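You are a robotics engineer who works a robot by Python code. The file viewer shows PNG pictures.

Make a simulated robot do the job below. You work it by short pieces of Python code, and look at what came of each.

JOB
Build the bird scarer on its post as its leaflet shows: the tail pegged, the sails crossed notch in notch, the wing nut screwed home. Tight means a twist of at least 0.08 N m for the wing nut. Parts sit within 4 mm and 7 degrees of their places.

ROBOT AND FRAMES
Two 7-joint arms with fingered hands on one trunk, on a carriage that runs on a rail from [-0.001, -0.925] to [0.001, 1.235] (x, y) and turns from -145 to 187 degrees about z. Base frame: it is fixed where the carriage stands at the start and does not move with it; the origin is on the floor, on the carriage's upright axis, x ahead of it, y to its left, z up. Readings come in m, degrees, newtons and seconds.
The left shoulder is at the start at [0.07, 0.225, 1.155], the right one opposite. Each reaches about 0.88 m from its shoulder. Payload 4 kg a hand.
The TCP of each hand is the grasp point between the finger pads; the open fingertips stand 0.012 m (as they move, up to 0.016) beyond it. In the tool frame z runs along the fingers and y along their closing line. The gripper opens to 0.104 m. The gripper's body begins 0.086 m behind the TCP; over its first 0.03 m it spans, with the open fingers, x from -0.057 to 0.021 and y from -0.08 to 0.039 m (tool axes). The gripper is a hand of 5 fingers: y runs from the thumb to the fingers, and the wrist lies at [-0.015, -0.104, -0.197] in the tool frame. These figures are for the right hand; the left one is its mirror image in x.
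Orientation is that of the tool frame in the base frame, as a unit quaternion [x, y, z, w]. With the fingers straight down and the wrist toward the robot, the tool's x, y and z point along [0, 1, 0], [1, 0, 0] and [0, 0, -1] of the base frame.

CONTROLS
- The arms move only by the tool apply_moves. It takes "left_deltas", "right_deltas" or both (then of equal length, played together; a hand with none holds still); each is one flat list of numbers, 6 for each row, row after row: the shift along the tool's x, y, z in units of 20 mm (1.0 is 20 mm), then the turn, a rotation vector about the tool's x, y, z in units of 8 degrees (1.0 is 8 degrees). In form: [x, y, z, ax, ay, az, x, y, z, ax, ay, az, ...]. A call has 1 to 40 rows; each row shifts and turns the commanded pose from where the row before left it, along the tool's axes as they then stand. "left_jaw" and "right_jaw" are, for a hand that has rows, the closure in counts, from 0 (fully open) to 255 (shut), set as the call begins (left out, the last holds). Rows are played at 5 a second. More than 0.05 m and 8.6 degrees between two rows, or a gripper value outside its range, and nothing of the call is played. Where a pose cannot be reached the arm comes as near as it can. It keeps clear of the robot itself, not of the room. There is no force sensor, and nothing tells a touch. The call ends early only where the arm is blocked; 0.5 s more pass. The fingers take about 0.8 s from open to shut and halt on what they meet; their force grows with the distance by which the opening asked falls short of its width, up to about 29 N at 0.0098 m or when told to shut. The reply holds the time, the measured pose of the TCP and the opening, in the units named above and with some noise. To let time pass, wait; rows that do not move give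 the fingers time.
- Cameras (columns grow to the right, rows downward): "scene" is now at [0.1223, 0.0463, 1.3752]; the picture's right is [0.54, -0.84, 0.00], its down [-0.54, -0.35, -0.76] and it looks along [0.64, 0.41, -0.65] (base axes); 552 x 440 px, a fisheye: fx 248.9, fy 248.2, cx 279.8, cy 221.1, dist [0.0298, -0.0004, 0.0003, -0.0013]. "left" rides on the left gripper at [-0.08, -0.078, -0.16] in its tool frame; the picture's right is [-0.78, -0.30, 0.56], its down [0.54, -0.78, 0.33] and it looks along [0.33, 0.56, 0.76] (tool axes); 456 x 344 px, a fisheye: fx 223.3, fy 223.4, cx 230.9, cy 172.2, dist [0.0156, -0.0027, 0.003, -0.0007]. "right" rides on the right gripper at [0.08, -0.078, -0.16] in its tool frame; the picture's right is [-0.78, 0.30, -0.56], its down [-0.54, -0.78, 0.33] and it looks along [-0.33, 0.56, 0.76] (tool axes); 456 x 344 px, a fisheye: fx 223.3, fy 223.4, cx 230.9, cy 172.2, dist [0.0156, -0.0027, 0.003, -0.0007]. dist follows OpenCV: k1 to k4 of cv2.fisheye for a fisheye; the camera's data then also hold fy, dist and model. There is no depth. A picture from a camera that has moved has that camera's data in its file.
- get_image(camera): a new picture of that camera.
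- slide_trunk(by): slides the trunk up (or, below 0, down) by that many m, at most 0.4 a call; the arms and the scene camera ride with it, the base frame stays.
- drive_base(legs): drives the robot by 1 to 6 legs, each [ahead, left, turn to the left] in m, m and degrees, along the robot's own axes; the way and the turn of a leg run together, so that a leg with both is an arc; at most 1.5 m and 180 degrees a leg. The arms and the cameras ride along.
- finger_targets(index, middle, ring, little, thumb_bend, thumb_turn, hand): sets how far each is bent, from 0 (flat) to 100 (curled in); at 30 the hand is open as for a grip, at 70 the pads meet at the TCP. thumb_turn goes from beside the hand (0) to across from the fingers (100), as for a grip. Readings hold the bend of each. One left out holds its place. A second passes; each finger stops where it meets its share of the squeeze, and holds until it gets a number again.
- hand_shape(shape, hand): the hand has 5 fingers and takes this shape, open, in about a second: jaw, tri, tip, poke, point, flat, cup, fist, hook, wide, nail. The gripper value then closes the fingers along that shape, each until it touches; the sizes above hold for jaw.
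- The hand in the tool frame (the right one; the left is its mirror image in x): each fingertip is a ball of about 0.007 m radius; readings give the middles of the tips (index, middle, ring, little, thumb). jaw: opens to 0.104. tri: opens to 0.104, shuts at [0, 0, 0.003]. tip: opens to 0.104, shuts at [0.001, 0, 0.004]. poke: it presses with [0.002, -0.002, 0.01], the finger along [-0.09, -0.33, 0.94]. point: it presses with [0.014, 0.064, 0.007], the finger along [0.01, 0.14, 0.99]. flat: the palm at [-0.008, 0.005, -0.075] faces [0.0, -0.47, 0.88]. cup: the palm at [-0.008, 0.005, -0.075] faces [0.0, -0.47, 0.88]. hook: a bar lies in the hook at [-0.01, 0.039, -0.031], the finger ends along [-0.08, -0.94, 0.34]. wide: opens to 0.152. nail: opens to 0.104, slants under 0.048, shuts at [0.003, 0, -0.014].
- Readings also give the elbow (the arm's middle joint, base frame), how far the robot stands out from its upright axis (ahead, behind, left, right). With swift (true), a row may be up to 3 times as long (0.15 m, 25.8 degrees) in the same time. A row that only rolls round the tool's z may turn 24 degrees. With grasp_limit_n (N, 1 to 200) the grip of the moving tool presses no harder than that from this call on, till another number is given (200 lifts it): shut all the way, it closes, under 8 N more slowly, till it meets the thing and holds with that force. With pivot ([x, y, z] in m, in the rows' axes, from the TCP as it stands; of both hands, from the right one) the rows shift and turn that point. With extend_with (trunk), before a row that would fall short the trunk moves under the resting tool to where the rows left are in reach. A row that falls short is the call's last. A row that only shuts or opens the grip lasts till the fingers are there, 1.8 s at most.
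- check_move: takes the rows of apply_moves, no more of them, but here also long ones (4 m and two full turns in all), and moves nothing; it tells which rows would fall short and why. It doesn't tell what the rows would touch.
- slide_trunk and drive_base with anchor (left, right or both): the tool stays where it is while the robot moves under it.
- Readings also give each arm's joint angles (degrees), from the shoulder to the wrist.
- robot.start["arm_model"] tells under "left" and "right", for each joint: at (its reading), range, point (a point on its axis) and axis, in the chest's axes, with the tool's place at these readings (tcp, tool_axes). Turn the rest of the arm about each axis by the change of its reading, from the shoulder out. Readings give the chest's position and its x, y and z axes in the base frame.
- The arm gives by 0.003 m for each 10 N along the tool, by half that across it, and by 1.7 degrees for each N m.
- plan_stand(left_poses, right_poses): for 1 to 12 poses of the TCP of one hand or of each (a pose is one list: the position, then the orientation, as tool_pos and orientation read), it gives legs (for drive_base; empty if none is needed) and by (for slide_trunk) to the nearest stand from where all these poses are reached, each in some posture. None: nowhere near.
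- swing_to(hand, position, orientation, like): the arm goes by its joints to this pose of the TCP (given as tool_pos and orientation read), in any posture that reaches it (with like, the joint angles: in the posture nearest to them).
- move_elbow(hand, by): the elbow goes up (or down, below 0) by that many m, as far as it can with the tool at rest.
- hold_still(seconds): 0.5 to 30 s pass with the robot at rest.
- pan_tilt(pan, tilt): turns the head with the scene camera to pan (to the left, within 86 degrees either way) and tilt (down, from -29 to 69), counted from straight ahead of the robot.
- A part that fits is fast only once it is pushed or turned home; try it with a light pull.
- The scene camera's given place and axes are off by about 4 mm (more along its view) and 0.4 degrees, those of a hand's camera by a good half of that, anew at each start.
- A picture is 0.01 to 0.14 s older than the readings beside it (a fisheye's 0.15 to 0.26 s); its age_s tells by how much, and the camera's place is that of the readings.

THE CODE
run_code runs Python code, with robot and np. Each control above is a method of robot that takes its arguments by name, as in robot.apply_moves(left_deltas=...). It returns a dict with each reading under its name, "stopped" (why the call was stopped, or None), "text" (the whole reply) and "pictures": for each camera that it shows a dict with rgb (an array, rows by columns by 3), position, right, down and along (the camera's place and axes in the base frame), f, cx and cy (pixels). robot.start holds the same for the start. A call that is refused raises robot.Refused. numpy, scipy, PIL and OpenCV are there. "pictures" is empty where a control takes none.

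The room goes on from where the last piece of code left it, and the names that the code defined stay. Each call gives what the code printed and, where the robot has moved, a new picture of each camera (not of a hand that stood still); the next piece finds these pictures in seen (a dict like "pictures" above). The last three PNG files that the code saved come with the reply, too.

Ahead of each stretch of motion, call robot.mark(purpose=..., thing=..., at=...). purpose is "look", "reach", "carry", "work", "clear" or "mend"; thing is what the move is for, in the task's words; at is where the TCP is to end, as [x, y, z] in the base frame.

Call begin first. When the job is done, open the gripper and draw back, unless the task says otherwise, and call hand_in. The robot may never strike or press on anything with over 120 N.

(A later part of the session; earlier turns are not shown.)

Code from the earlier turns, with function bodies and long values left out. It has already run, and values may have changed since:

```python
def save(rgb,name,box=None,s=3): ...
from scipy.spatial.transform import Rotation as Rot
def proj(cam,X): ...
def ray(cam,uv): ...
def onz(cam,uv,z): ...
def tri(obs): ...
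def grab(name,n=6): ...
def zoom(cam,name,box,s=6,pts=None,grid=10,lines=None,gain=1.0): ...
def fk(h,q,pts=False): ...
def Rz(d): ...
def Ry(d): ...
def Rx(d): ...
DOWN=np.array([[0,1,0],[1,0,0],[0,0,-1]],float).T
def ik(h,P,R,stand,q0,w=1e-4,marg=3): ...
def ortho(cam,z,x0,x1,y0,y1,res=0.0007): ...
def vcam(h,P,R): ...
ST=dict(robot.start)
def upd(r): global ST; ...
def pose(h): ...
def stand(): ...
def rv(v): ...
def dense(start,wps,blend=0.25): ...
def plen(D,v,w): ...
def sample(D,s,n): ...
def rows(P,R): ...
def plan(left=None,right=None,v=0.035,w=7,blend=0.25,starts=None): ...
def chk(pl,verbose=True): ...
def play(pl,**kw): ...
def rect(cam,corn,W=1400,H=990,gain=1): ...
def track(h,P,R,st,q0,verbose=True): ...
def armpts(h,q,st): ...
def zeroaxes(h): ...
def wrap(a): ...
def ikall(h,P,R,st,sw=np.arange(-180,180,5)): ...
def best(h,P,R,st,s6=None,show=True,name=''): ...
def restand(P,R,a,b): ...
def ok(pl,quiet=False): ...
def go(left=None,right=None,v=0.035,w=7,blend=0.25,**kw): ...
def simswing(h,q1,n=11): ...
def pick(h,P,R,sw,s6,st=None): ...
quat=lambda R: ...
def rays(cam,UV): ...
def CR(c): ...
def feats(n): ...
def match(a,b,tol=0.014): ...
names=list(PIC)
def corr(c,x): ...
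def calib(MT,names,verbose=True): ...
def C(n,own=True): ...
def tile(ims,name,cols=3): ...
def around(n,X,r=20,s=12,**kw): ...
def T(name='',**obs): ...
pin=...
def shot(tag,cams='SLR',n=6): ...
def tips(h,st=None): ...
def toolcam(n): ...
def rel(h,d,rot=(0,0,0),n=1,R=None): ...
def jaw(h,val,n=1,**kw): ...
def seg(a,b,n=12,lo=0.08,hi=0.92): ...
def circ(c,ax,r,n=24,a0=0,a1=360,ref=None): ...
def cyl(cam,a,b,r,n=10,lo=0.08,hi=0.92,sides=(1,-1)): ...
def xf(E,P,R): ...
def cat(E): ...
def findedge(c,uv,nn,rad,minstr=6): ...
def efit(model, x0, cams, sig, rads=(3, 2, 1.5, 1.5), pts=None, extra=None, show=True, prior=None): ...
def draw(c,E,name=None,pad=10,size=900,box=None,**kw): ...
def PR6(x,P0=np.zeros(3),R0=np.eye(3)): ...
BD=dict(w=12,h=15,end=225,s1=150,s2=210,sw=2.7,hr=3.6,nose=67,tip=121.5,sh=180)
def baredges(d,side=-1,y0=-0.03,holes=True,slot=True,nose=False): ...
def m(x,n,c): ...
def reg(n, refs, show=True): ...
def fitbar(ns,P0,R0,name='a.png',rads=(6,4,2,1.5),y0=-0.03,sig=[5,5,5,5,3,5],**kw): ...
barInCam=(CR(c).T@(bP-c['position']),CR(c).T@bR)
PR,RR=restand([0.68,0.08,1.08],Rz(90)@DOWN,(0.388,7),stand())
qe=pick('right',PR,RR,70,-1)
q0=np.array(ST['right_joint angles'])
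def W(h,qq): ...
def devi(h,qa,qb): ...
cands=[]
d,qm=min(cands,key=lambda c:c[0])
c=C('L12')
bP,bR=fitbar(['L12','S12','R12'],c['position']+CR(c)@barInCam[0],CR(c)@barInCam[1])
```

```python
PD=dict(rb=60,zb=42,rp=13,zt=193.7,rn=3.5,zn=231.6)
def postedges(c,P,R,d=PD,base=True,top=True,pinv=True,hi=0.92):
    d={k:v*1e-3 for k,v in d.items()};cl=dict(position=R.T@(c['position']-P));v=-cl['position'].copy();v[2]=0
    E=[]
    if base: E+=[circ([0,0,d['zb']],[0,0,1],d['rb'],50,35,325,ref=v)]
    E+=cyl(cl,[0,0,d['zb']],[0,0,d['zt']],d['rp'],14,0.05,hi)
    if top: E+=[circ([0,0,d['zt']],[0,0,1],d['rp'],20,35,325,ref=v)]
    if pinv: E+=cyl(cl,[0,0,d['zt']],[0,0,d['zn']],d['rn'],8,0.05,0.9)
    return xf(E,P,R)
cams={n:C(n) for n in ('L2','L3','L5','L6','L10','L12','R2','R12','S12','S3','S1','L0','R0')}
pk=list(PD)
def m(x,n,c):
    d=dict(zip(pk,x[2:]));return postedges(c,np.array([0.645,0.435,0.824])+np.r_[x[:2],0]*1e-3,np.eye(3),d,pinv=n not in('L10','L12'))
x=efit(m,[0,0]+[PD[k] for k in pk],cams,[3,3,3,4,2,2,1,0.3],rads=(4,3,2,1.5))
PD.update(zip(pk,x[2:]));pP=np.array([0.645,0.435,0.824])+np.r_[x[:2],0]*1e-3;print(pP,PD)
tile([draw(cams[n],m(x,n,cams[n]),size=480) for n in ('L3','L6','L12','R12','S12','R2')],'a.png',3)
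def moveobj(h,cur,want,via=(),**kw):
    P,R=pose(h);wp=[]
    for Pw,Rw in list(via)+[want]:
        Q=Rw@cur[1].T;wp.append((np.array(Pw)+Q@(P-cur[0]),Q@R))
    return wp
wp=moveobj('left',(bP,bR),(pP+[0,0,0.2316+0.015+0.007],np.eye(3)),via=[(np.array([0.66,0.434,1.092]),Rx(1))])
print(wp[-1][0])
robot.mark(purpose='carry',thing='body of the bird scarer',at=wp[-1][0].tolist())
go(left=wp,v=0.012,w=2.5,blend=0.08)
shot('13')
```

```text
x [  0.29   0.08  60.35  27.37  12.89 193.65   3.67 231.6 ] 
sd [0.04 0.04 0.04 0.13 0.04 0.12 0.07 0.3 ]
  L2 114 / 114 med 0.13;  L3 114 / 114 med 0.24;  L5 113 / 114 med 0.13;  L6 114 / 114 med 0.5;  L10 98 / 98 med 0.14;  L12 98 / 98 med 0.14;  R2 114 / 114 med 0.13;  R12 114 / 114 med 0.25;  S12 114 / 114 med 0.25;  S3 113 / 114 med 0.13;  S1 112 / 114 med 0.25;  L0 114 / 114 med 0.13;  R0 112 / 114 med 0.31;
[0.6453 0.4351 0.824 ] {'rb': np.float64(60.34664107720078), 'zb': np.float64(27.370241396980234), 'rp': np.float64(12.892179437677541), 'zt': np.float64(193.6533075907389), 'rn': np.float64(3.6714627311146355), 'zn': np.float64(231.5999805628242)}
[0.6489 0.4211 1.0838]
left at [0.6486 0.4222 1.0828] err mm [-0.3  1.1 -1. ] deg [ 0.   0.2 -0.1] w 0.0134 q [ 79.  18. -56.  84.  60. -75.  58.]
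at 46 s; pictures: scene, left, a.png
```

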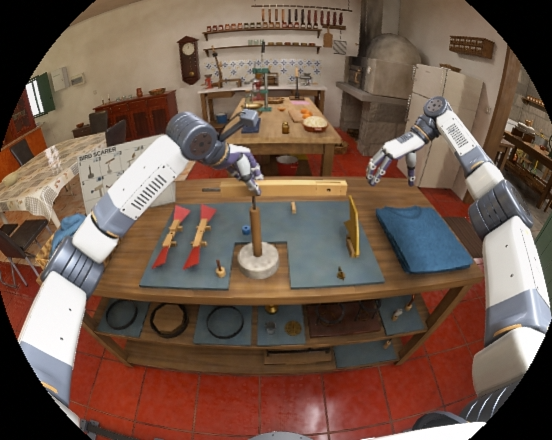

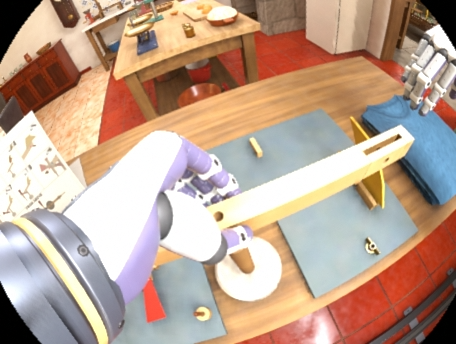

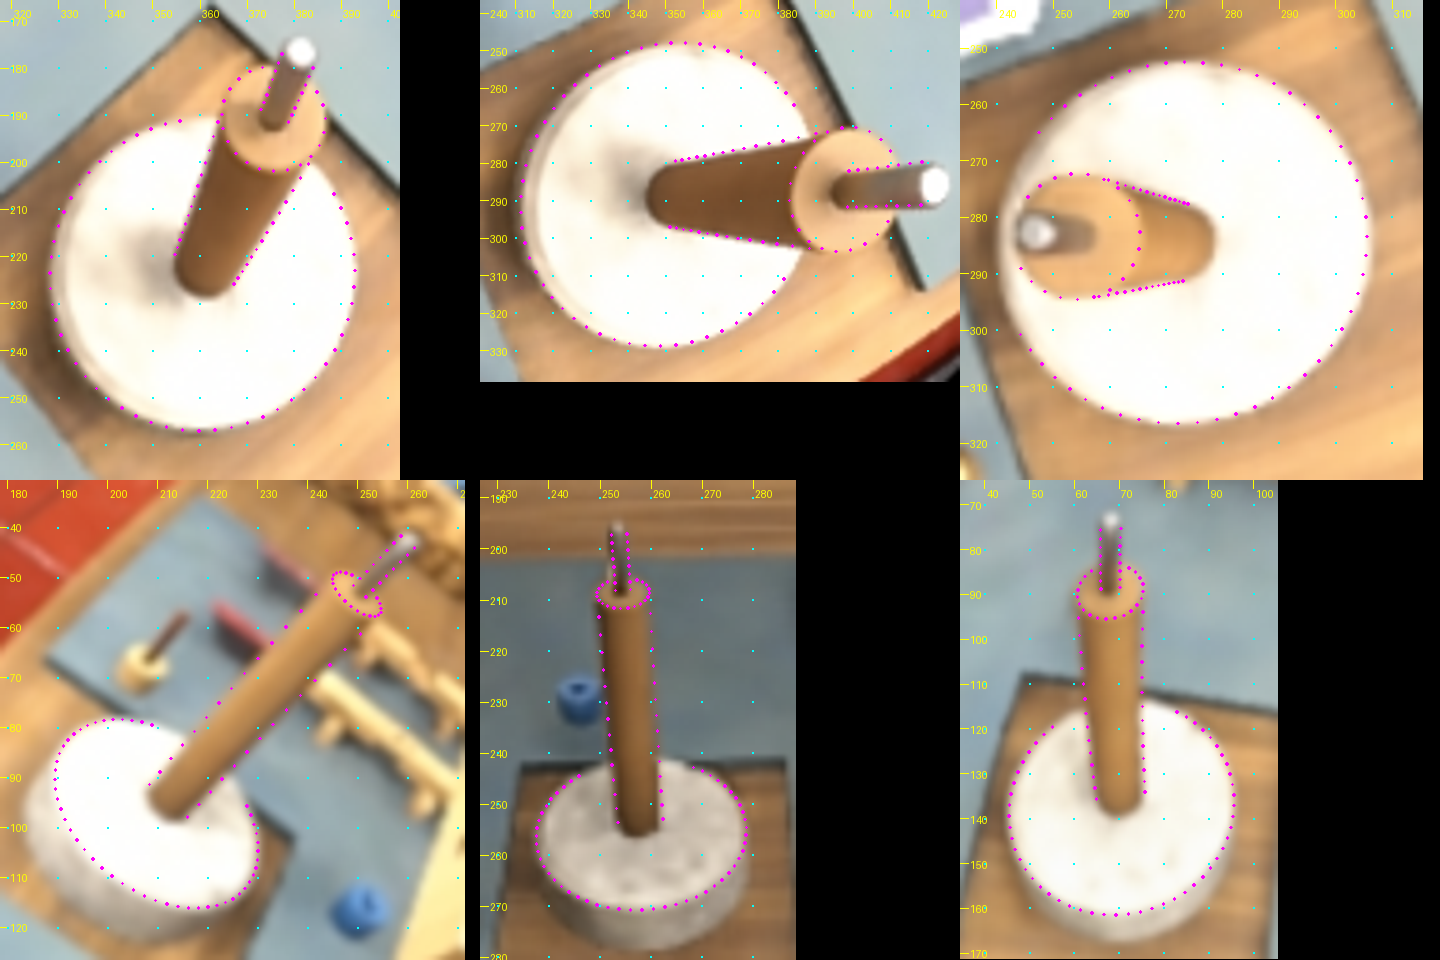

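```python
for n in ('L13','S13','R13'): reg(n,names+['L10','L12','S12','R12'])
bP,bR=fitbar(['L13','S13','R13'],pP+[0,0,0.2536],np.eye(3),name=None)
for n in ('L13','S13','R13'):
    efit(lambda x,n,c:postedges(c,pP+np.r_[x[:2],0]*1e-3,np.eye(3),PD,top=n[0]!='L',pinv=n[0]!='L',hi=0.55 if n[0]=='L' else .92),[0,0],{n:C(n)},[2,2])
print('hole bottom - pin top mm',(bP+bR@[0,0,-.015]-pP-[0,0,.2316])*1000)
ims=[]
for n in ('L13','S13','R13'):
    c=C(n);E=xf(baredges(BD,side=np.sign((bR.T@(c['position']-bP))[0]),nose=True)+[circ([0,0,-.015],[0,0,1],.004,12)],bP,bR)+postedges(c,pP,np.eye(3))
    u,v=np.round(proj(c,pin)[0]).astype(int);r=60 if n[0]=='L' else 30;ims.append(draw(c,E,box=(u-r,v-r,u+r,v+r),size=700))
tile(ims,'a.png',2)
```

```text
L13 1343 [-0.17 -1.77 -0.78 -0.05 -0.12 -0.15] [0.15 0.15 0.13 0.01 0.01 0.01]
S13 1013 [-1.22  0.17 -0.4   0.03  0.01 -0.06] [0.28 0.12 0.26 0.01 0.01 0.01]
R13 502 [ 0.83 -1.49  1.01 -0.1   0.01 -0.  ] [0.28 0.46 0.37 0.03 0.01 0.03]
x [0.78 1.01 0.18 0.5  0.16 0.2 ] 
sd [0.17 0.11 0.3  0.1  0.2  0.06]
  L13 130 / 132 med 0.14;  S13 102 / 104 med 0.12;  R13 115 / 116 med 0.49;
bar [0.6461 0.4361 1.0778] rot [0.5031 0.1619 0.2005]
x [-0.44 -0.23] 
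sd [0.22 0.11]
  L13 76 / 78 med 0.15;
x [0.48 0.59] 
sd [0.3  0.14]
  S13 112 / 114 med 0.13;
x [-0.06 -1.38] 
sd [0.16 0.31]
  R13 102 / 114 med 0.24;
hole bottom - pin top mm [0.7333 1.1379 7.1839]
at 46 s; pictures: a.png
```

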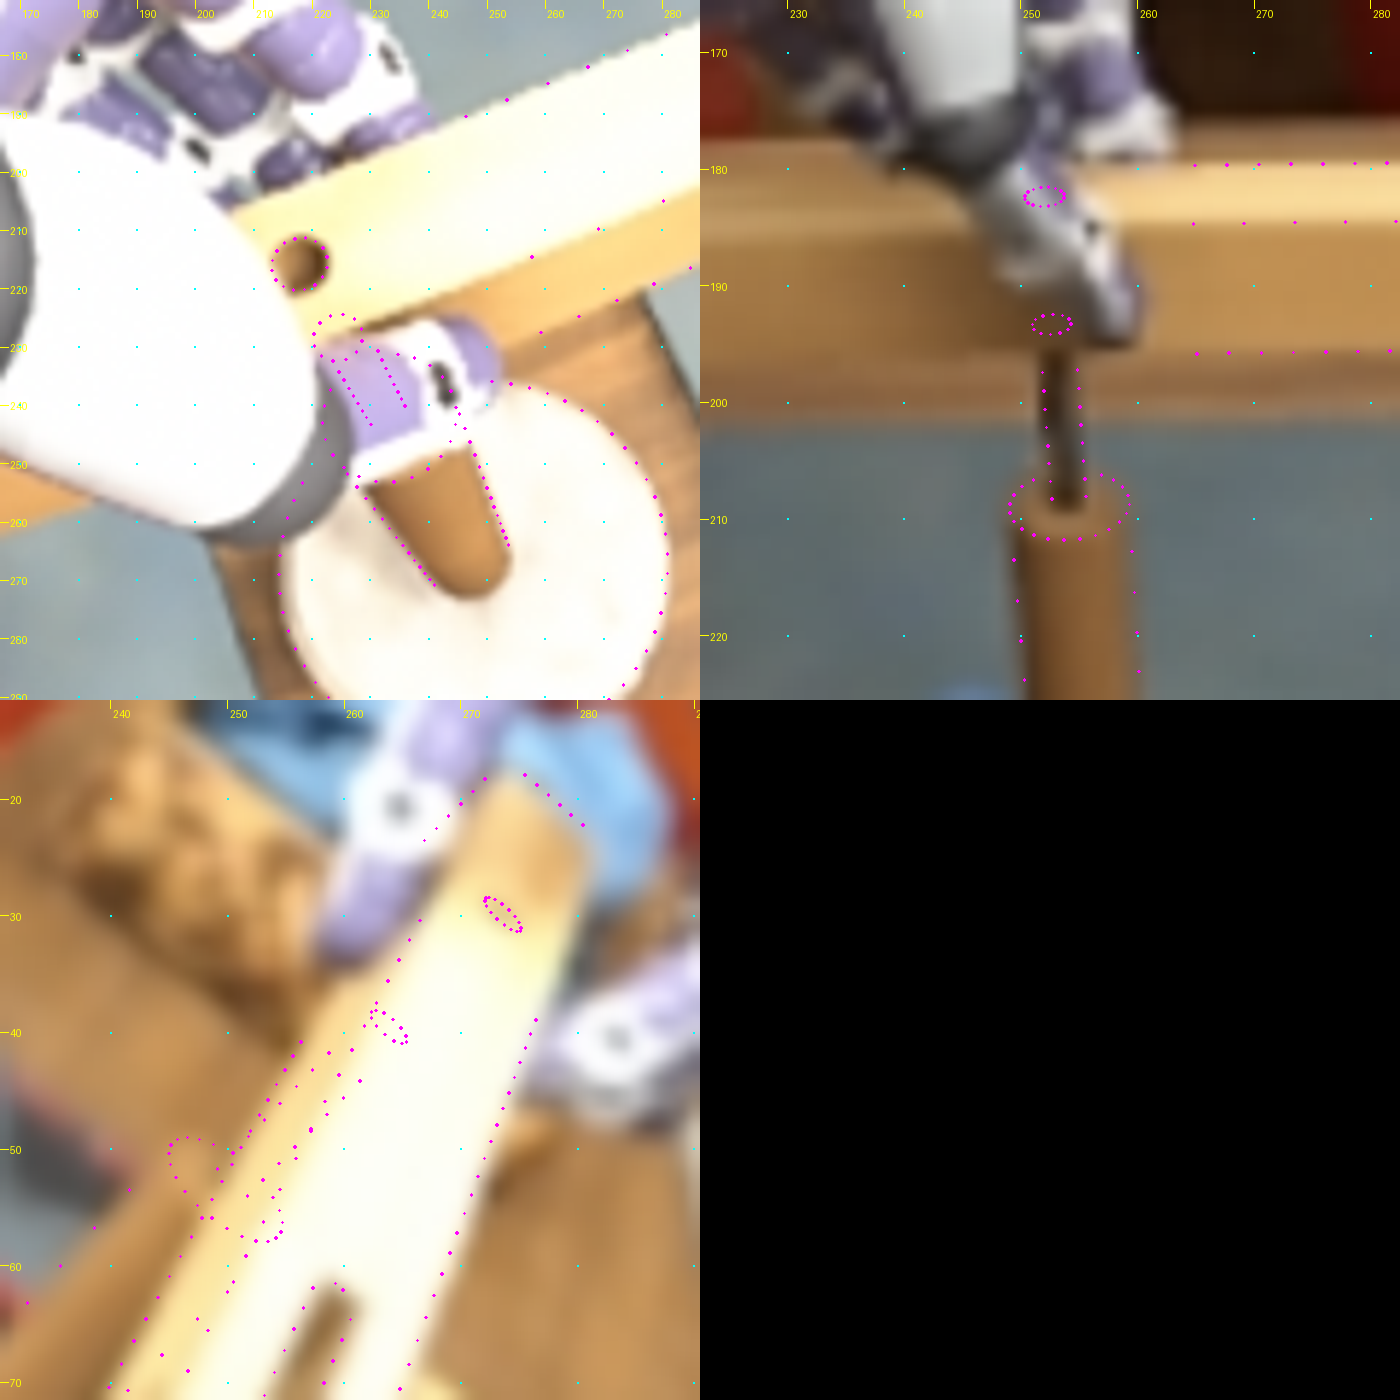

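```python
def step(h,moves,**kw):
    # moves: list of (world shift mm, world rotvec deg, rows)
    R=pose(h)[1];out=[]
    for d,rot,n in moves:
        for i in range(n):
            w=np.array(rot,float)/n;out.append(np.r_[R.T@np.array(d,float)/n/20,R.T@w/8]);R=rv(w)@R
    p0=pose(h)[0];r=upd(robot.apply_moves(**{h+'_deltas':np.ravel(out).tolist()},**kw))
    print(h,'moved mm',np.round((pose(h)[0]-p0)*1000,1),'at',pose(h)[0],'w',ST[h+'_gripper_width'],'t',ST['t']);return r
robot.mark(purpose='carry',thing='body onto the post pin',at=(pose('left')[0]+[-.0008,-.001,-.045]).tolist())
step('left',[([-0.8,-1.1,-4],[-0.5,0,0],2),([0,0,-13],[0,0,0],4)])
shot('14')
REF=names+['L10','L12','S12','R12','L13']
for n in ('L14','S14','R14'): reg(n,REF)
bP,bR=fitbar(['L14','S14','R14'],pP+[0,0,0.2366],np.eye(3),name='a.png')
print('hole bottom - pin top mm',(bP+bR@[0,0,-.015]-pP-[0,0,.2316])*1000)
efit(lambda x,n,c:postedges(c,*PR6(x,pP),PD,top=n[0]!='L',pinv=False,hi=0.55 if n[0]=='L' else .92),[0]*6,{n:C(n) for n in ('L14','S14','R14')},[2]*5+[.01]);
```

```text
left moved mm [ -0.4  -1.9 -18.3] at [0.6482 0.4203 1.0645] w 0.0134 t 47.2
L14 1209 [ 0.55 -0.66 -3.32 -0.08 -0.09 -0.03] [0.16 0.15 0.13 0.01 0.01 0.01]
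S14 1012 [-0.81 -0.05 -0.91  0.02  0.   -0.06] [0.29 0.13 0.26 0.01 0.01 0.01]
R14 508 [ 0.77 -1.54  0.85 -0.1  -0.    0.03] [0.28 0.48 0.36 0.03 0.01 0.02]
x [ 0.14 -1.18  1.96  0.2   0.26  0.23] 
sd [0.17 0.11 0.33 0.1  0.18 0.06]
  L14 132 / 132 med 0.12;  S14 104 / 104 med 0.25;  R14 114 / 116 med 0.13;
bar [0.6454 0.4339 1.0626] rot [0.196  0.26   0.2341]
hole bottom - pin top mm [ 0.0765 -1.1324 -8.0399]
x [-0.43 -0.76 -0.16 -0.32  0.34 -0.  ] 
sd [0.22 0.15 0.25 0.1  0.16 0.01]
  L14 74 / 78 med 0.13;  S14 94 / 98 med 0.25;  R14 69 / 98 med 0.28;
at 47 s; pictures: scene, left, a.png
```

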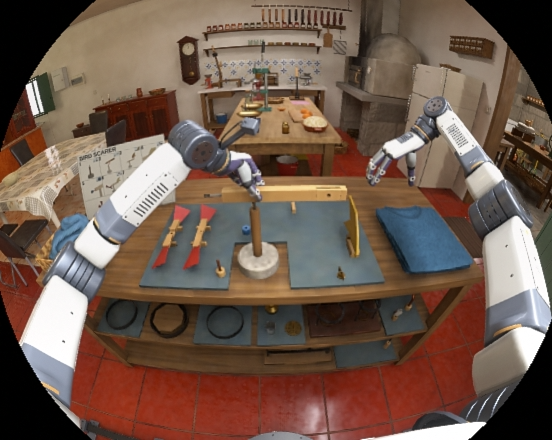

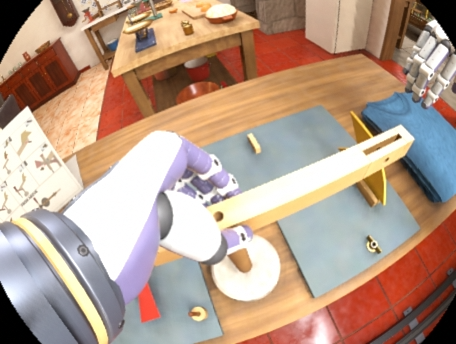

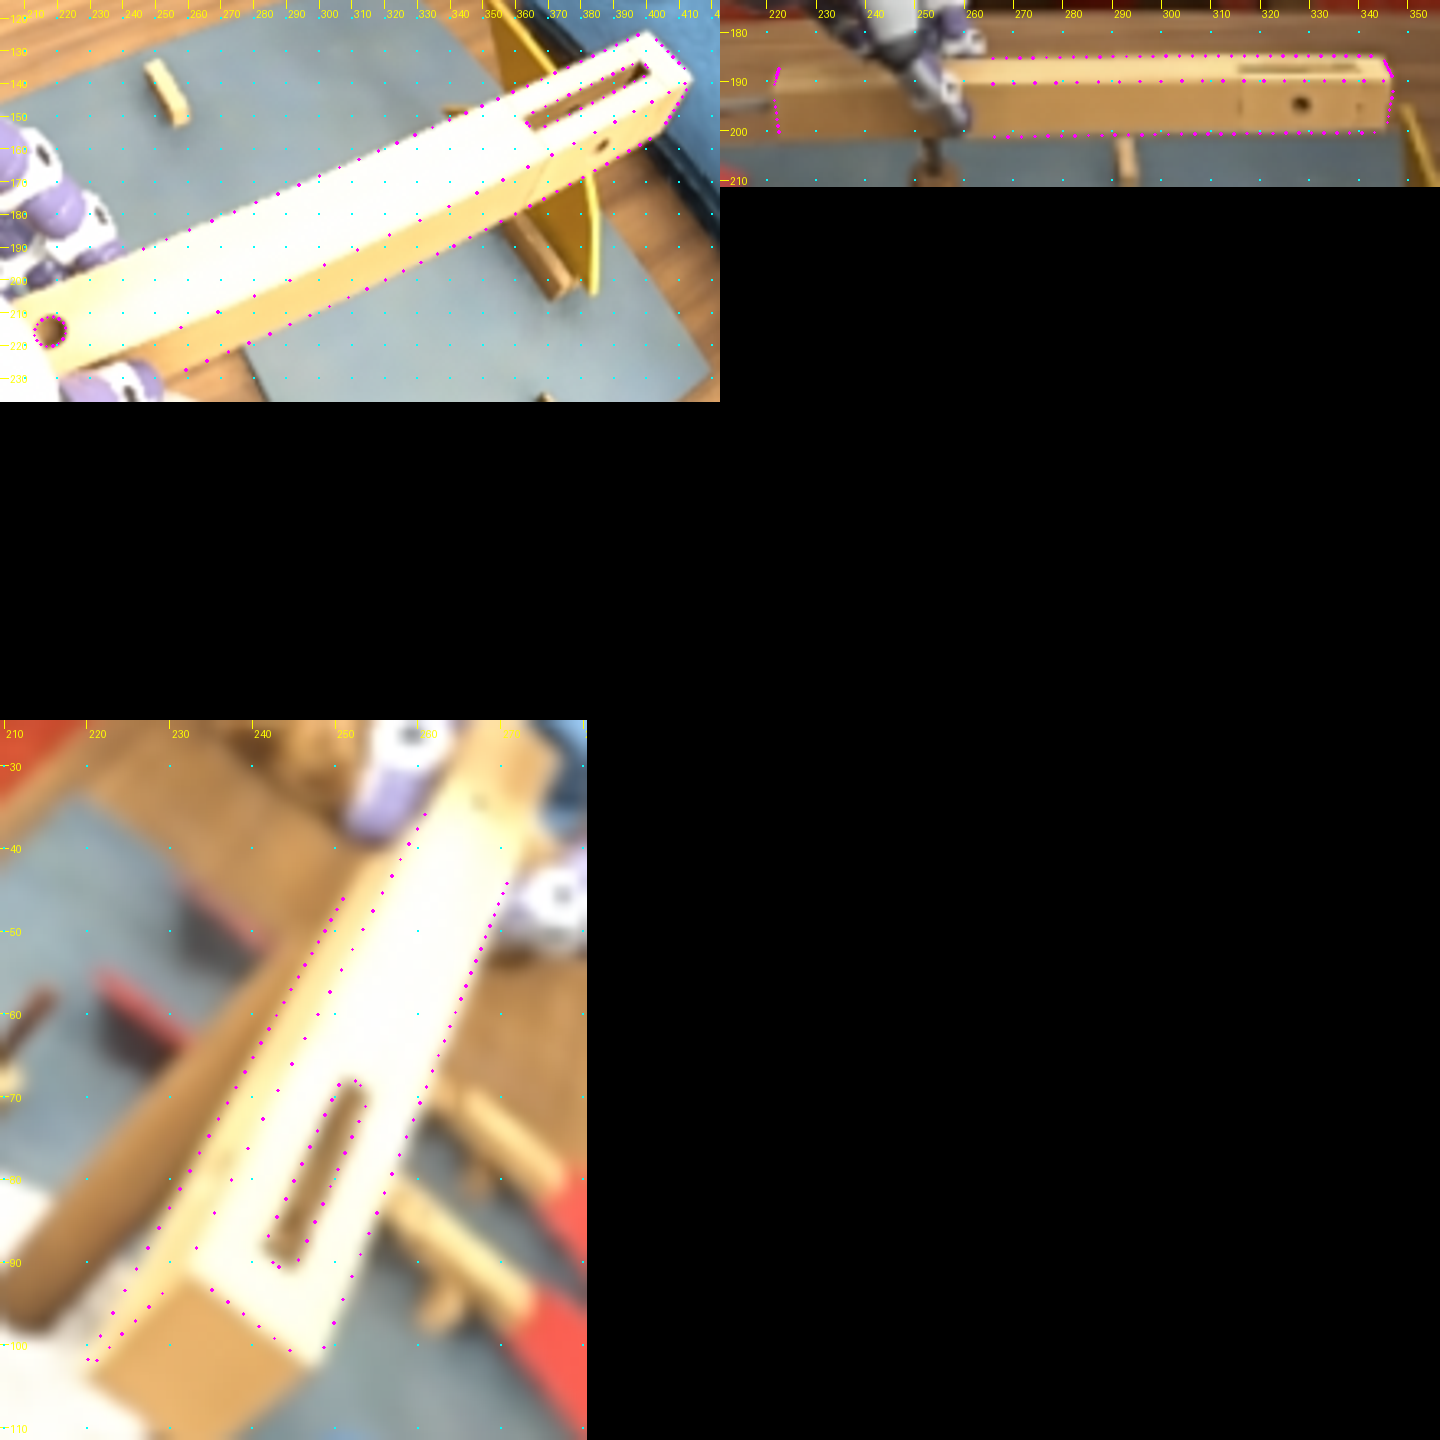

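```python
robot.mark(purpose='work',thing='body onto the post pin',at=(pose('left')[0]+[0,.0008,-.0315]).tolist())
step('left',[([0,0.8,-26],[0,0,0],6),([0,0,-5.5],[0,0,0],3)])
shot('15')
for n in ('L15','S15','R15'): reg(n,REF)
bP,bR=fitbar(['L15','S15','R15'],pP+[0,0,0.2087],np.eye(3),name=None)
print('bar bottom - post top mm',(bP+bR@[0,0,-.015]-pP-[0,0,.1937])*1000)
efit(lambda x,n,c:postedges(c,*PR6(x,pP),PD,top=False,pinv=False,hi=0.55 if n[0]=='L' else .8),[0]*6,{n:C(n) for n in ('L15','S15','R15')},[2]*5+[.01]);
tile([around(n,pin-[0,0,.02],r=35,s=10) for n in ('L15','S15','R15')],'a.png',2)
```

```text
left moved mm [ -0.2   1.  -26.9] at [0.648  0.4213 1.0376] w 0.0137 t 49.1
L15 1452 [-0.95  0.56 -0.12 -0.14 -0.06  0.03] [0.14 0.12 0.11 0.01 0.01 0.01]
S15 1113 [-0.85  0.    0.52  0.02 -0.01 -0.06] [0.29 0.15 0.18 0.01 0.01 0.01]
R15 509 [ 0.08 -0.51  0.23 -0.14 -0.11  0.  ] [0.25 0.41 0.33 0.03 0.01 0.02]
x [-0.36  0.09  1.49  0.42 -0.52  0.36] 
sd [0.18 0.15 0.36 0.11 0.19 0.06]
  L15 130 / 132 med 0.14;  S15 104 / 104 med 0.13;  R15 115 / 116 med 0.26;
bar [0.6449 0.4352 1.0342] rot [ 0.4196 -0.525   0.3592]
bar bottom - post top mm [-0.2248  0.2016  1.4872]
x [-0.35 -0.9   0.28 -0.41  0.27 -0.  ] 
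sd [0.24 0.16 0.29 0.13 0.21 0.01]
  L15 71 / 78 med 0.25;  S15 78 / 78 med 0.27;  R15 56 / 78 med 0.26;
at 49 s; pictures: scene, left, a.png
```

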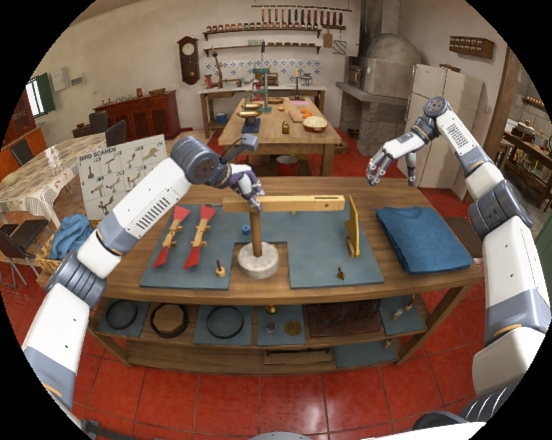

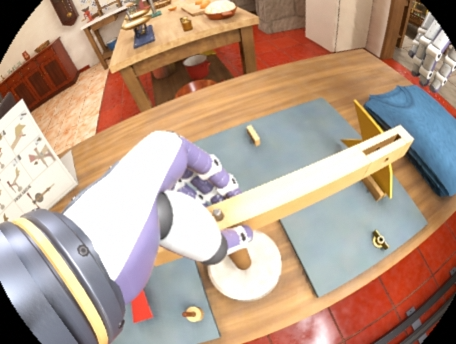

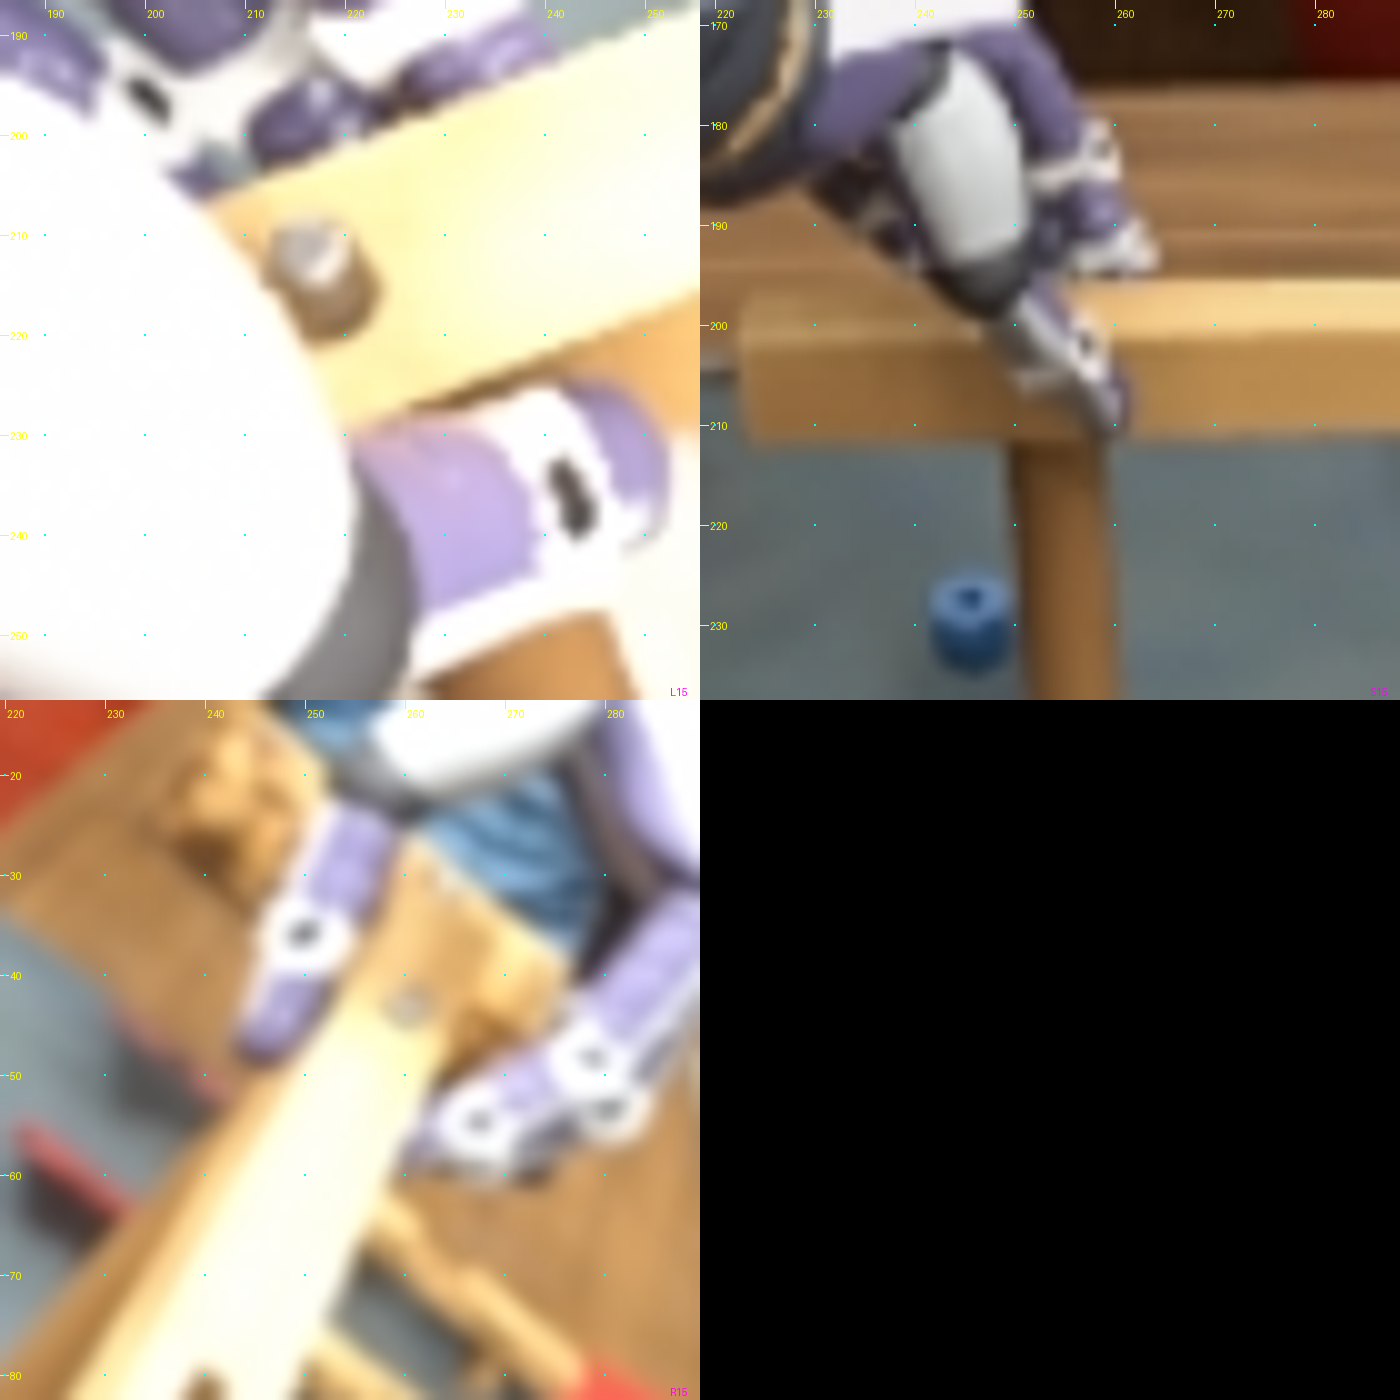

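```python
def brightc(c,uv,r=3,sign=1,ch=None):
    g=c['rgb'].mean(2) if ch is None else c['rgb'][...,ch];g=g*sign;u,v=uv
    for i in range(6):
        U,V=np.meshgrid(np.arange(int(u-r-2),int(u+r+3)),np.arange(int(v-r-2),int(v+r+3)));w=g[V,U];m=np.hypot(U-u,V-v)<=r
        ring=(np.hypot(U-u,V-v)>r-1)&m;w=np.clip(w-(0.7*np.median(w[ring])+0.3*w[m].max()),0,None)*m;u,v=(w*U).sum()/w.sum(),(w*V).sum()/w.sum()
    return np.array([u,v])
c=C('L15');print(proj(c,[bP+bR@[0,0,.015+z*1e-3] for z in (0,4,6,8)]))
robot.mark(purpose='work',thing='press the body home on the post',at=pose('left')[0].tolist())
step('left',[([0,0,-3],[0,0,0],3)])
shot('16')
for n in ('L16','S16','R16'): reg(n,REF)
bP,bR=fitbar(['L16','S16','R16'],bP,np.eye(3),name=None)
print('bar bottom - post top mm',(bP+bR@[0,0,-.015]-pP-[0,0,.1937])*1000)
tile([zoom(C(n),None,(200,198,236,234),18,grid=5) for n in ('L15','L16')],'a.png',2)
```

```text
[[217.5362 216.1624]
 [216.5478 214.2243]
 [216.0393 213.2255]
 [215.5209 212.2062]]
left moved mm [ 0.   0.3 -0.3] at [0.648  0.4216 1.0373] w 0.0138 t 49.9
L16 1415 [ 0.04 -0.31 -0.03 -0.06 -0.02  0.02] [0.15 0.13 0.12 0.01 0.01 0.01]
S16 774 [-1.29  0.19 -0.18  0.03  0.   -0.07] [0.37 0.2  0.34 0.01 0.01 0.01]
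R16 466 [ 0.4  -0.78 -0.32 -0.13 -0.15 -0.01] [0.27 0.41 0.36 0.03 0.01 0.03]
x [-0.26 -0.18 -0.01  1.26 -0.42  0.62] 
sd [0.18 0.12 0.35 0.11 0.18 0.06]
  L16 131 / 132 med 0.12;  S16 104 / 104 med 0.13;  R16 116 / 116 med 0.14;
bar [0.6447 0.435  1.0342] rot [ 1.2626 -0.4248  0.6195]
bar bottom - post top mm [-0.5145  0.2442  1.4851]
at 50 s; pictures: scene, a.png
```

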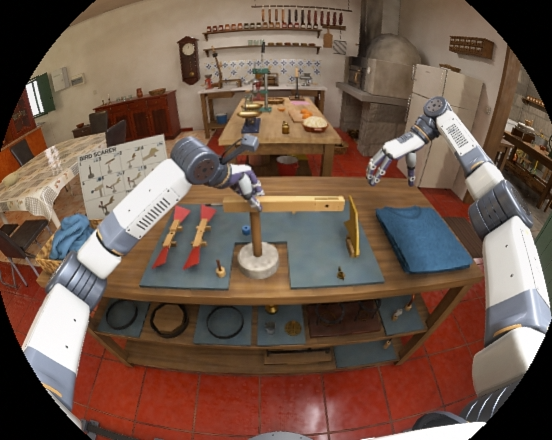

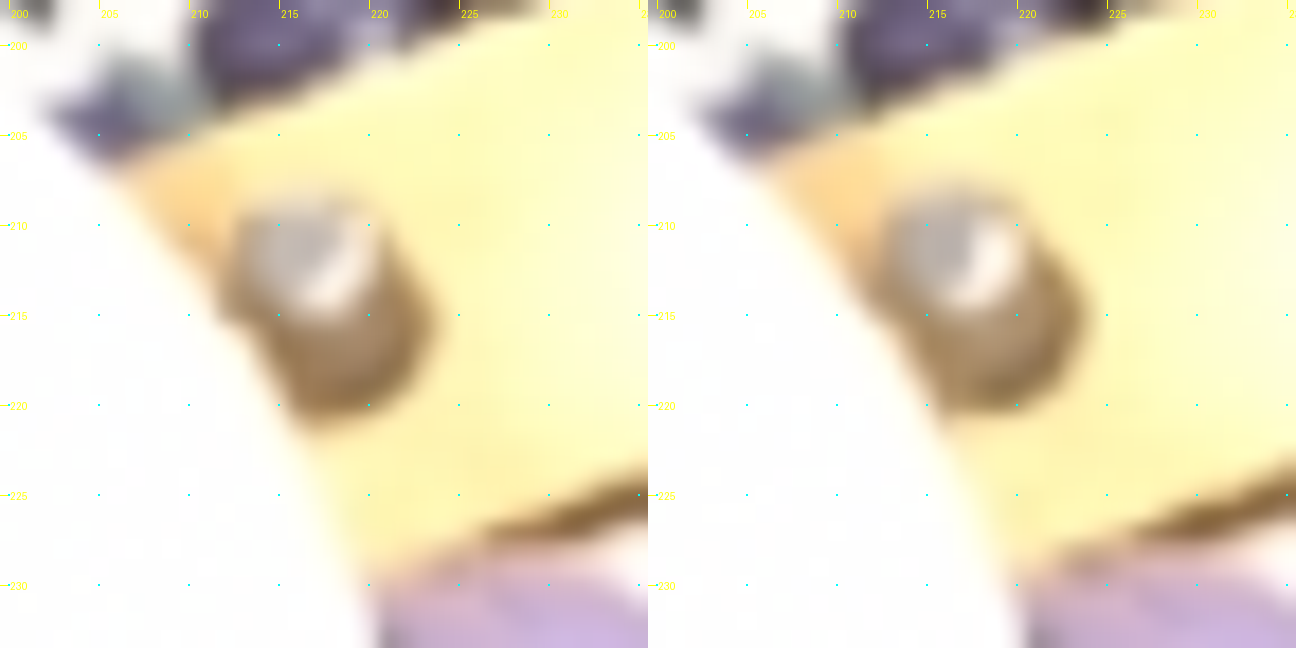

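```python
robot.mark(purpose='work',thing='steady the body',at=pose('left')[0].tolist())
step('left',[([0,0,6],[0,0,0],3)])
tile([around(n,[0.70,0.14,0.90],r=r,s=350/r,gain=g) for n,r,g in (('L2',45,1),('L3',55,1),('R3',45,1),('R11',45,1))],'a.png',2)
tile([around(n,[0.70,0.14,0.90],r=r,s=350/r,gain=g) for n,r,g in (('R12',62,1),('R2',50,1),('L12',55,1),('S1',42,1.3))],'b.png',2)
```

```text
left moved mm [ 0.1 -0.3  0.3] at [0.6481 0.4213 1.0376] w 0.0137 t 50.6
at 51 s; pictures: scene, a.png, b.png
```

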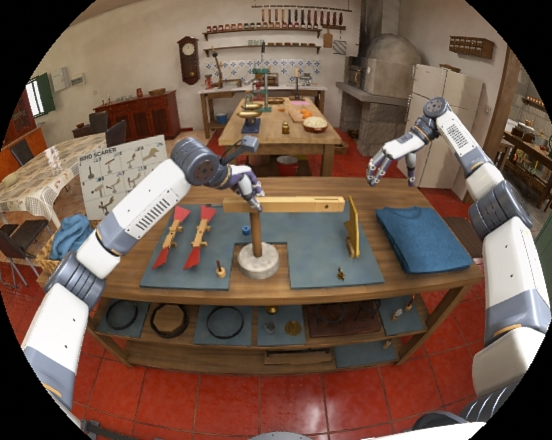

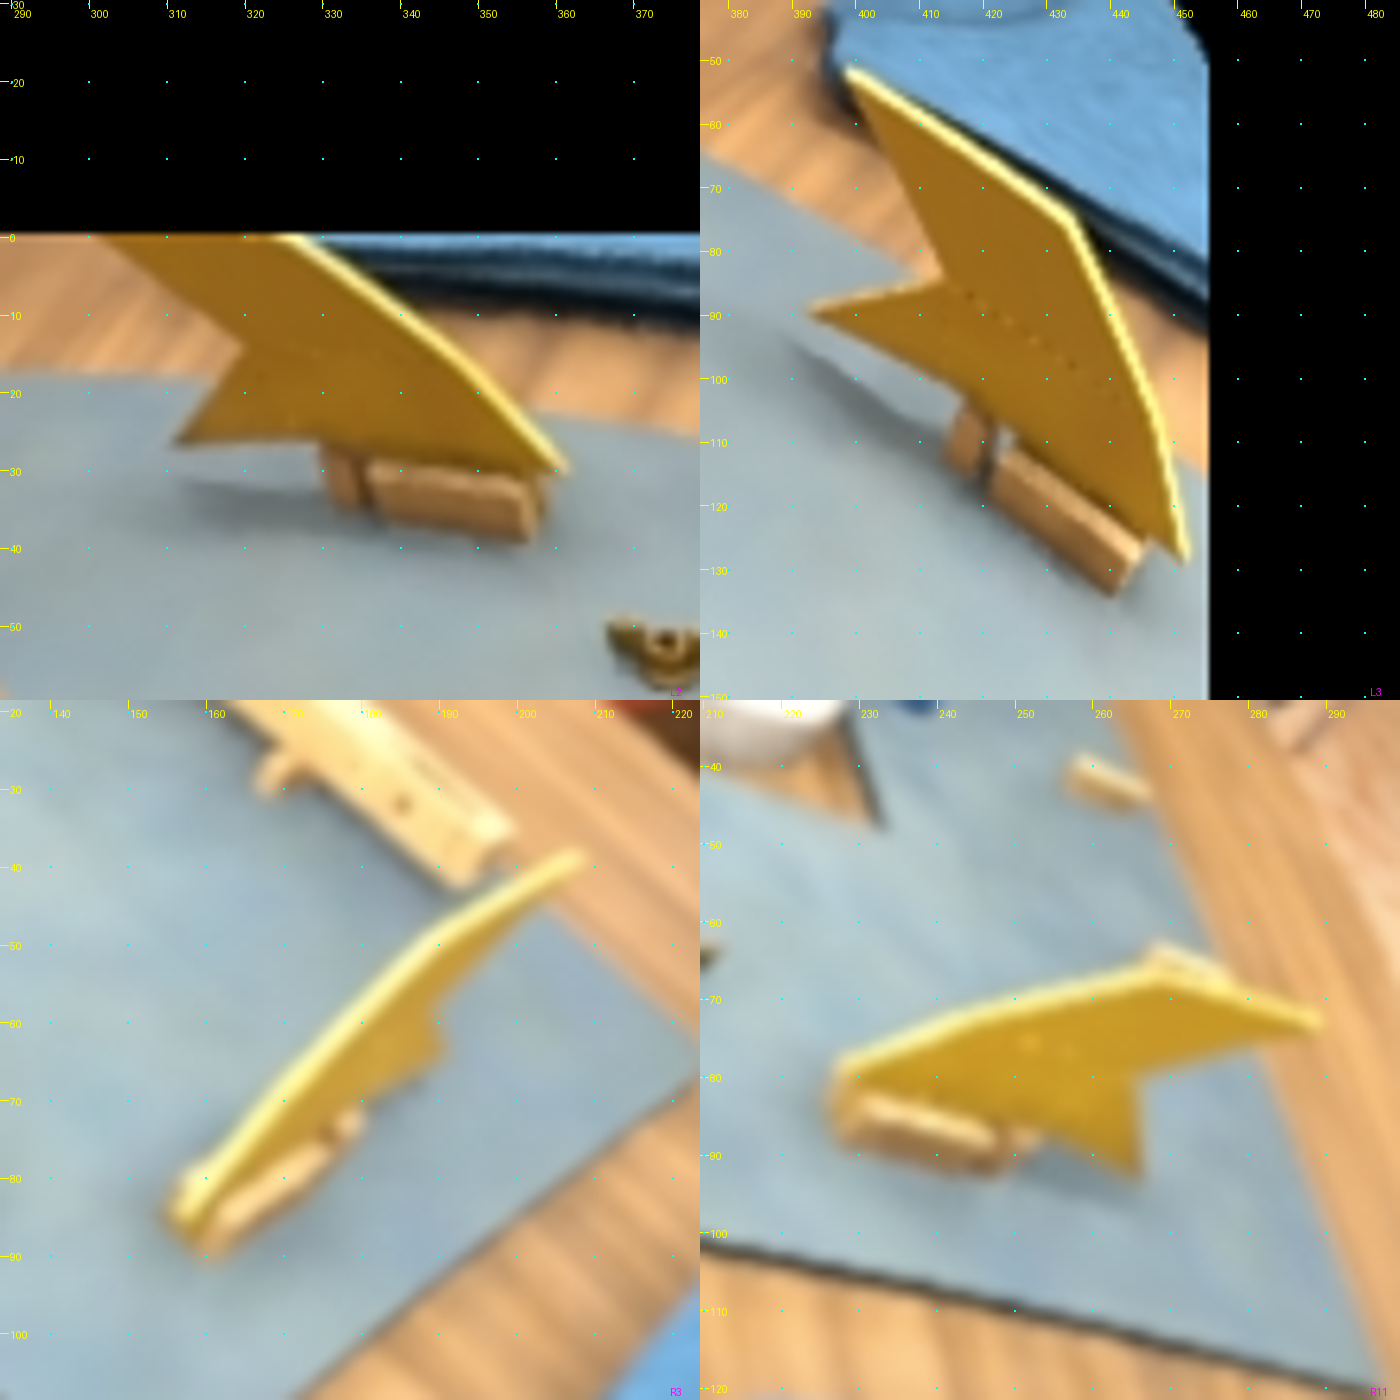

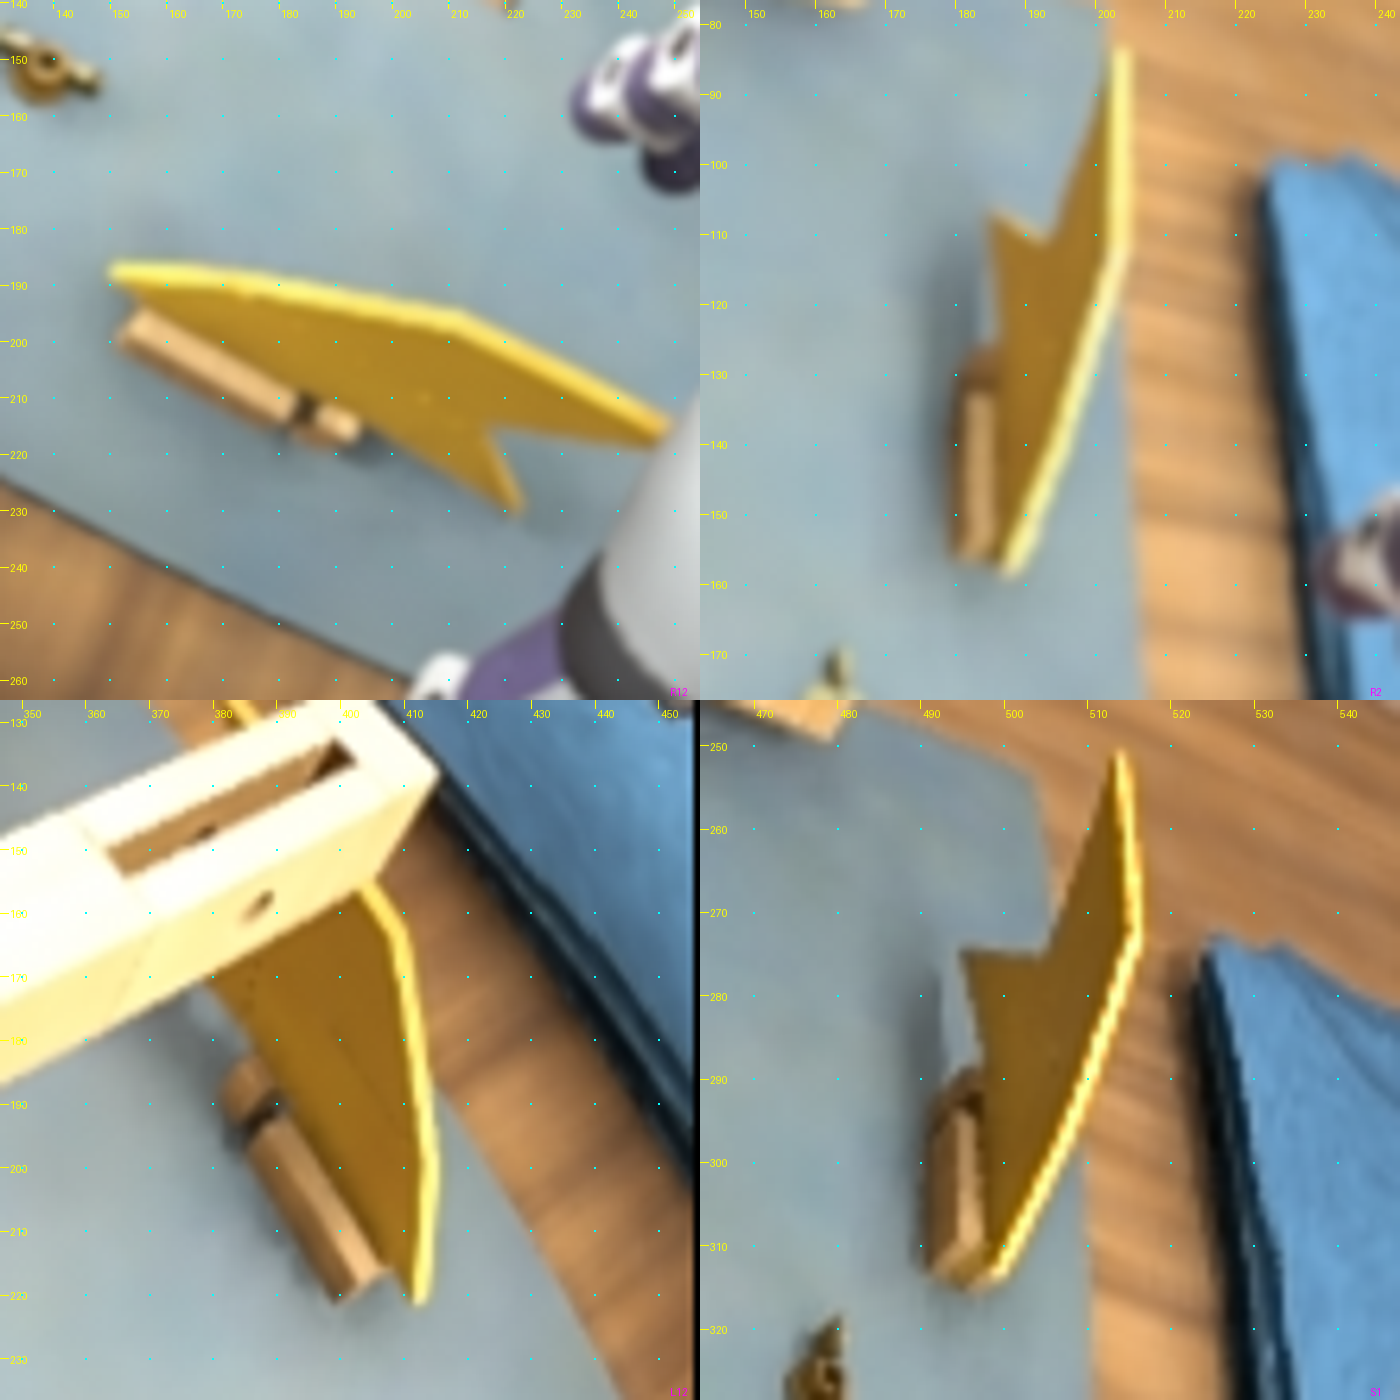

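```python
V=[T('front',L3=(451.8,128.7),R12=(150,187.5),R2=(187.8,158.7),L12=(412.3,221.3),S1=(499,313.7)),
T('mid',L3=(446.6,104),L12=(414.3,200),R12=(172,188.8),L2=(347,16.5)),
T('topfront',L3=(434,75),R12=(211.5,196.3),R2=(203,113),L12=(409.6,163),S1=(515.8,274),R11=(269,67.3)),
T('tip',L3=(398.3,51.3),R2=(203.7,83),S1=(514,250.6),R11=(289.8,73),R3=(208.7,38.7)),
T('notch',L3=(413.7,83.8),R12=(216.3,215.2),R2=(193.5,111),S1=(505,275),R11=(265,80.3),L2=(320,14)),
T('lowtip',L3=(392,89),R12=(223.5,231.5),R2=(184.6,106),S1=(494.5,274),R11=(266.5,94.3),L2=(310.3,27))]
T('cheek near top',L3=(444.8,126.7),L12=(405,217),R2=(183.5,156.5));T('cheek far top',L3=(424,111.3),L12=(387,193.7),R2=(183.3,133));
def tailedges(c,P,R,poly,t=0.005,sel=None,n=10):
    cl=R.T@(c['position']-P);s=np.sign(cl[0]);E=[];poly=np.array(poly)*1e-3;N=len(poly)
    for i in (sel if sel is not None else range(N)):
        a,b=poly[i],poly[(i+1)%N];d=b-a;no=np.array([-d[1],d[0]])*ORI
        vis=no@(cl[1:]-a)>0;x=-s*t/2 if vis else s*t/2
        E.append(seg([x,*a],[x,*b],n,.12,.88))
        if vis and no[1]>0.3*np.linalg.norm(no): E.append(seg([-x,*a],[-x,*b],n//2,.12,.88))
        else: E.append(seg([x,*a],[x,*b],n//2,.15,.85))
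    return xf(E,P,R)
tP0=np.array([0.668,0.141,0.845]);tR0=Rz(90)
poly=[((tR0.T@(v-tP0))[1:]*1000) for v in V]+[np.array([-45,17.])];print(np.round(poly,1))
ar=sum(poly[i][0]*poly[(i+1)%7][1]-poly[(i+1)%7][0]*poly[i][1] for i in range(7));ORI=-np.sign(ar)
cams={n:C(n) for n in ('L3','R12','R2','R11','S1','L2')}
def m(x,n,c): return tailedges(c,tP0+[0,x[0]*1e-3,0],rv([x[1],0,x[2]])@tR0,x[4:].reshape(-1,2),x[3]*1e-3,sel=range(6))
x=efit(m,[0,0,0,5]+np.ravel(poly).tolist(),cams,[3,2,2,1]+[3]*14)
tile([draw(cams[n],m(x,n,cams[n]),size=480) for n in cams],'a.png',3)
```

```text
front [0.6284 0.14   0.8571] [[-0.0, 0.0], [0.1, -0.1], [0.1, 0.0], [0.0, -0.1], [-0.1, 0.3]]
mid [0.6591 0.1398 0.9034] [[0.9, 2.1], [-0.2, -1.0], [1.1, 0.4], [0.7, -1.0]]
topfront [0.7082 0.1395 0.9525] [[-0.2, 0.2], [0.2, 0.4], [0.8, 0.1], [-0.1, 0.6], [0.2, -1.0], [-0.7, -0.2]]
tip [0.7954 0.1403 0.9629] [[-0.3, -0.3], [0.4, 0.6], [-0.0, 0.0], [0.2, 0.4], [-0.7, -0.5]]
notch [0.7479 0.1396 0.9002] [[-0.4, 0.1], [-0.7, -0.7], [0.4, 0.3], [0.1, 0.1], [1.2, 0.6], [-0.5, 0.1]]
lowtip [0.8021 0.1392 0.8449] [[-0.9, -0.0], [-0.1, -0.6], [0.8, 0.6], [0.3, 0.4], [0.3, 0.1], [-0.2, 0.1]]
cheek near top [0.6432 0.1431 0.846 ] [[-0.4, 1.6], [0.4, 0.3], [1.4, -1.5]]
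cheek far top [0.7018 0.1549 0.8584] [[-0.7, 0.7], [1.6, -0.4], [-0.9, -0.5]]
[[  39.6   12.1]
 [   8.9   58.4]
 [ -40.2  107.5]
 [-127.4  117.9]
 [ -79.9   55.2]
 [-134.1   -0.1]
 [ -45.    17. ]]
x [   1.91   -0.59   -0.53    0.15   39.73   12.14    8.48   57.78  -41.22  107.19 -125.66  116.62  -75.73   57.06 -132.12    1.78  -44.76   15.8 ] 
sd [0.18 0.14 0.1  0.18 1.73 2.49 1.41 1.68 0.81 0.52 1.01 0.56 0.48 0.49 0.83 0.62 2.96 0.72]
  L3 90 / 90 med 0.14;  R12 61 / 90 med 0.17;  R2 90 / 90 med 0.26;  R11 90 / 90 med 0.97;  S1 90 / 90 med 0.12;  L2 72 / 90 med 0.11;
at 51 s; pictures: a.png
```

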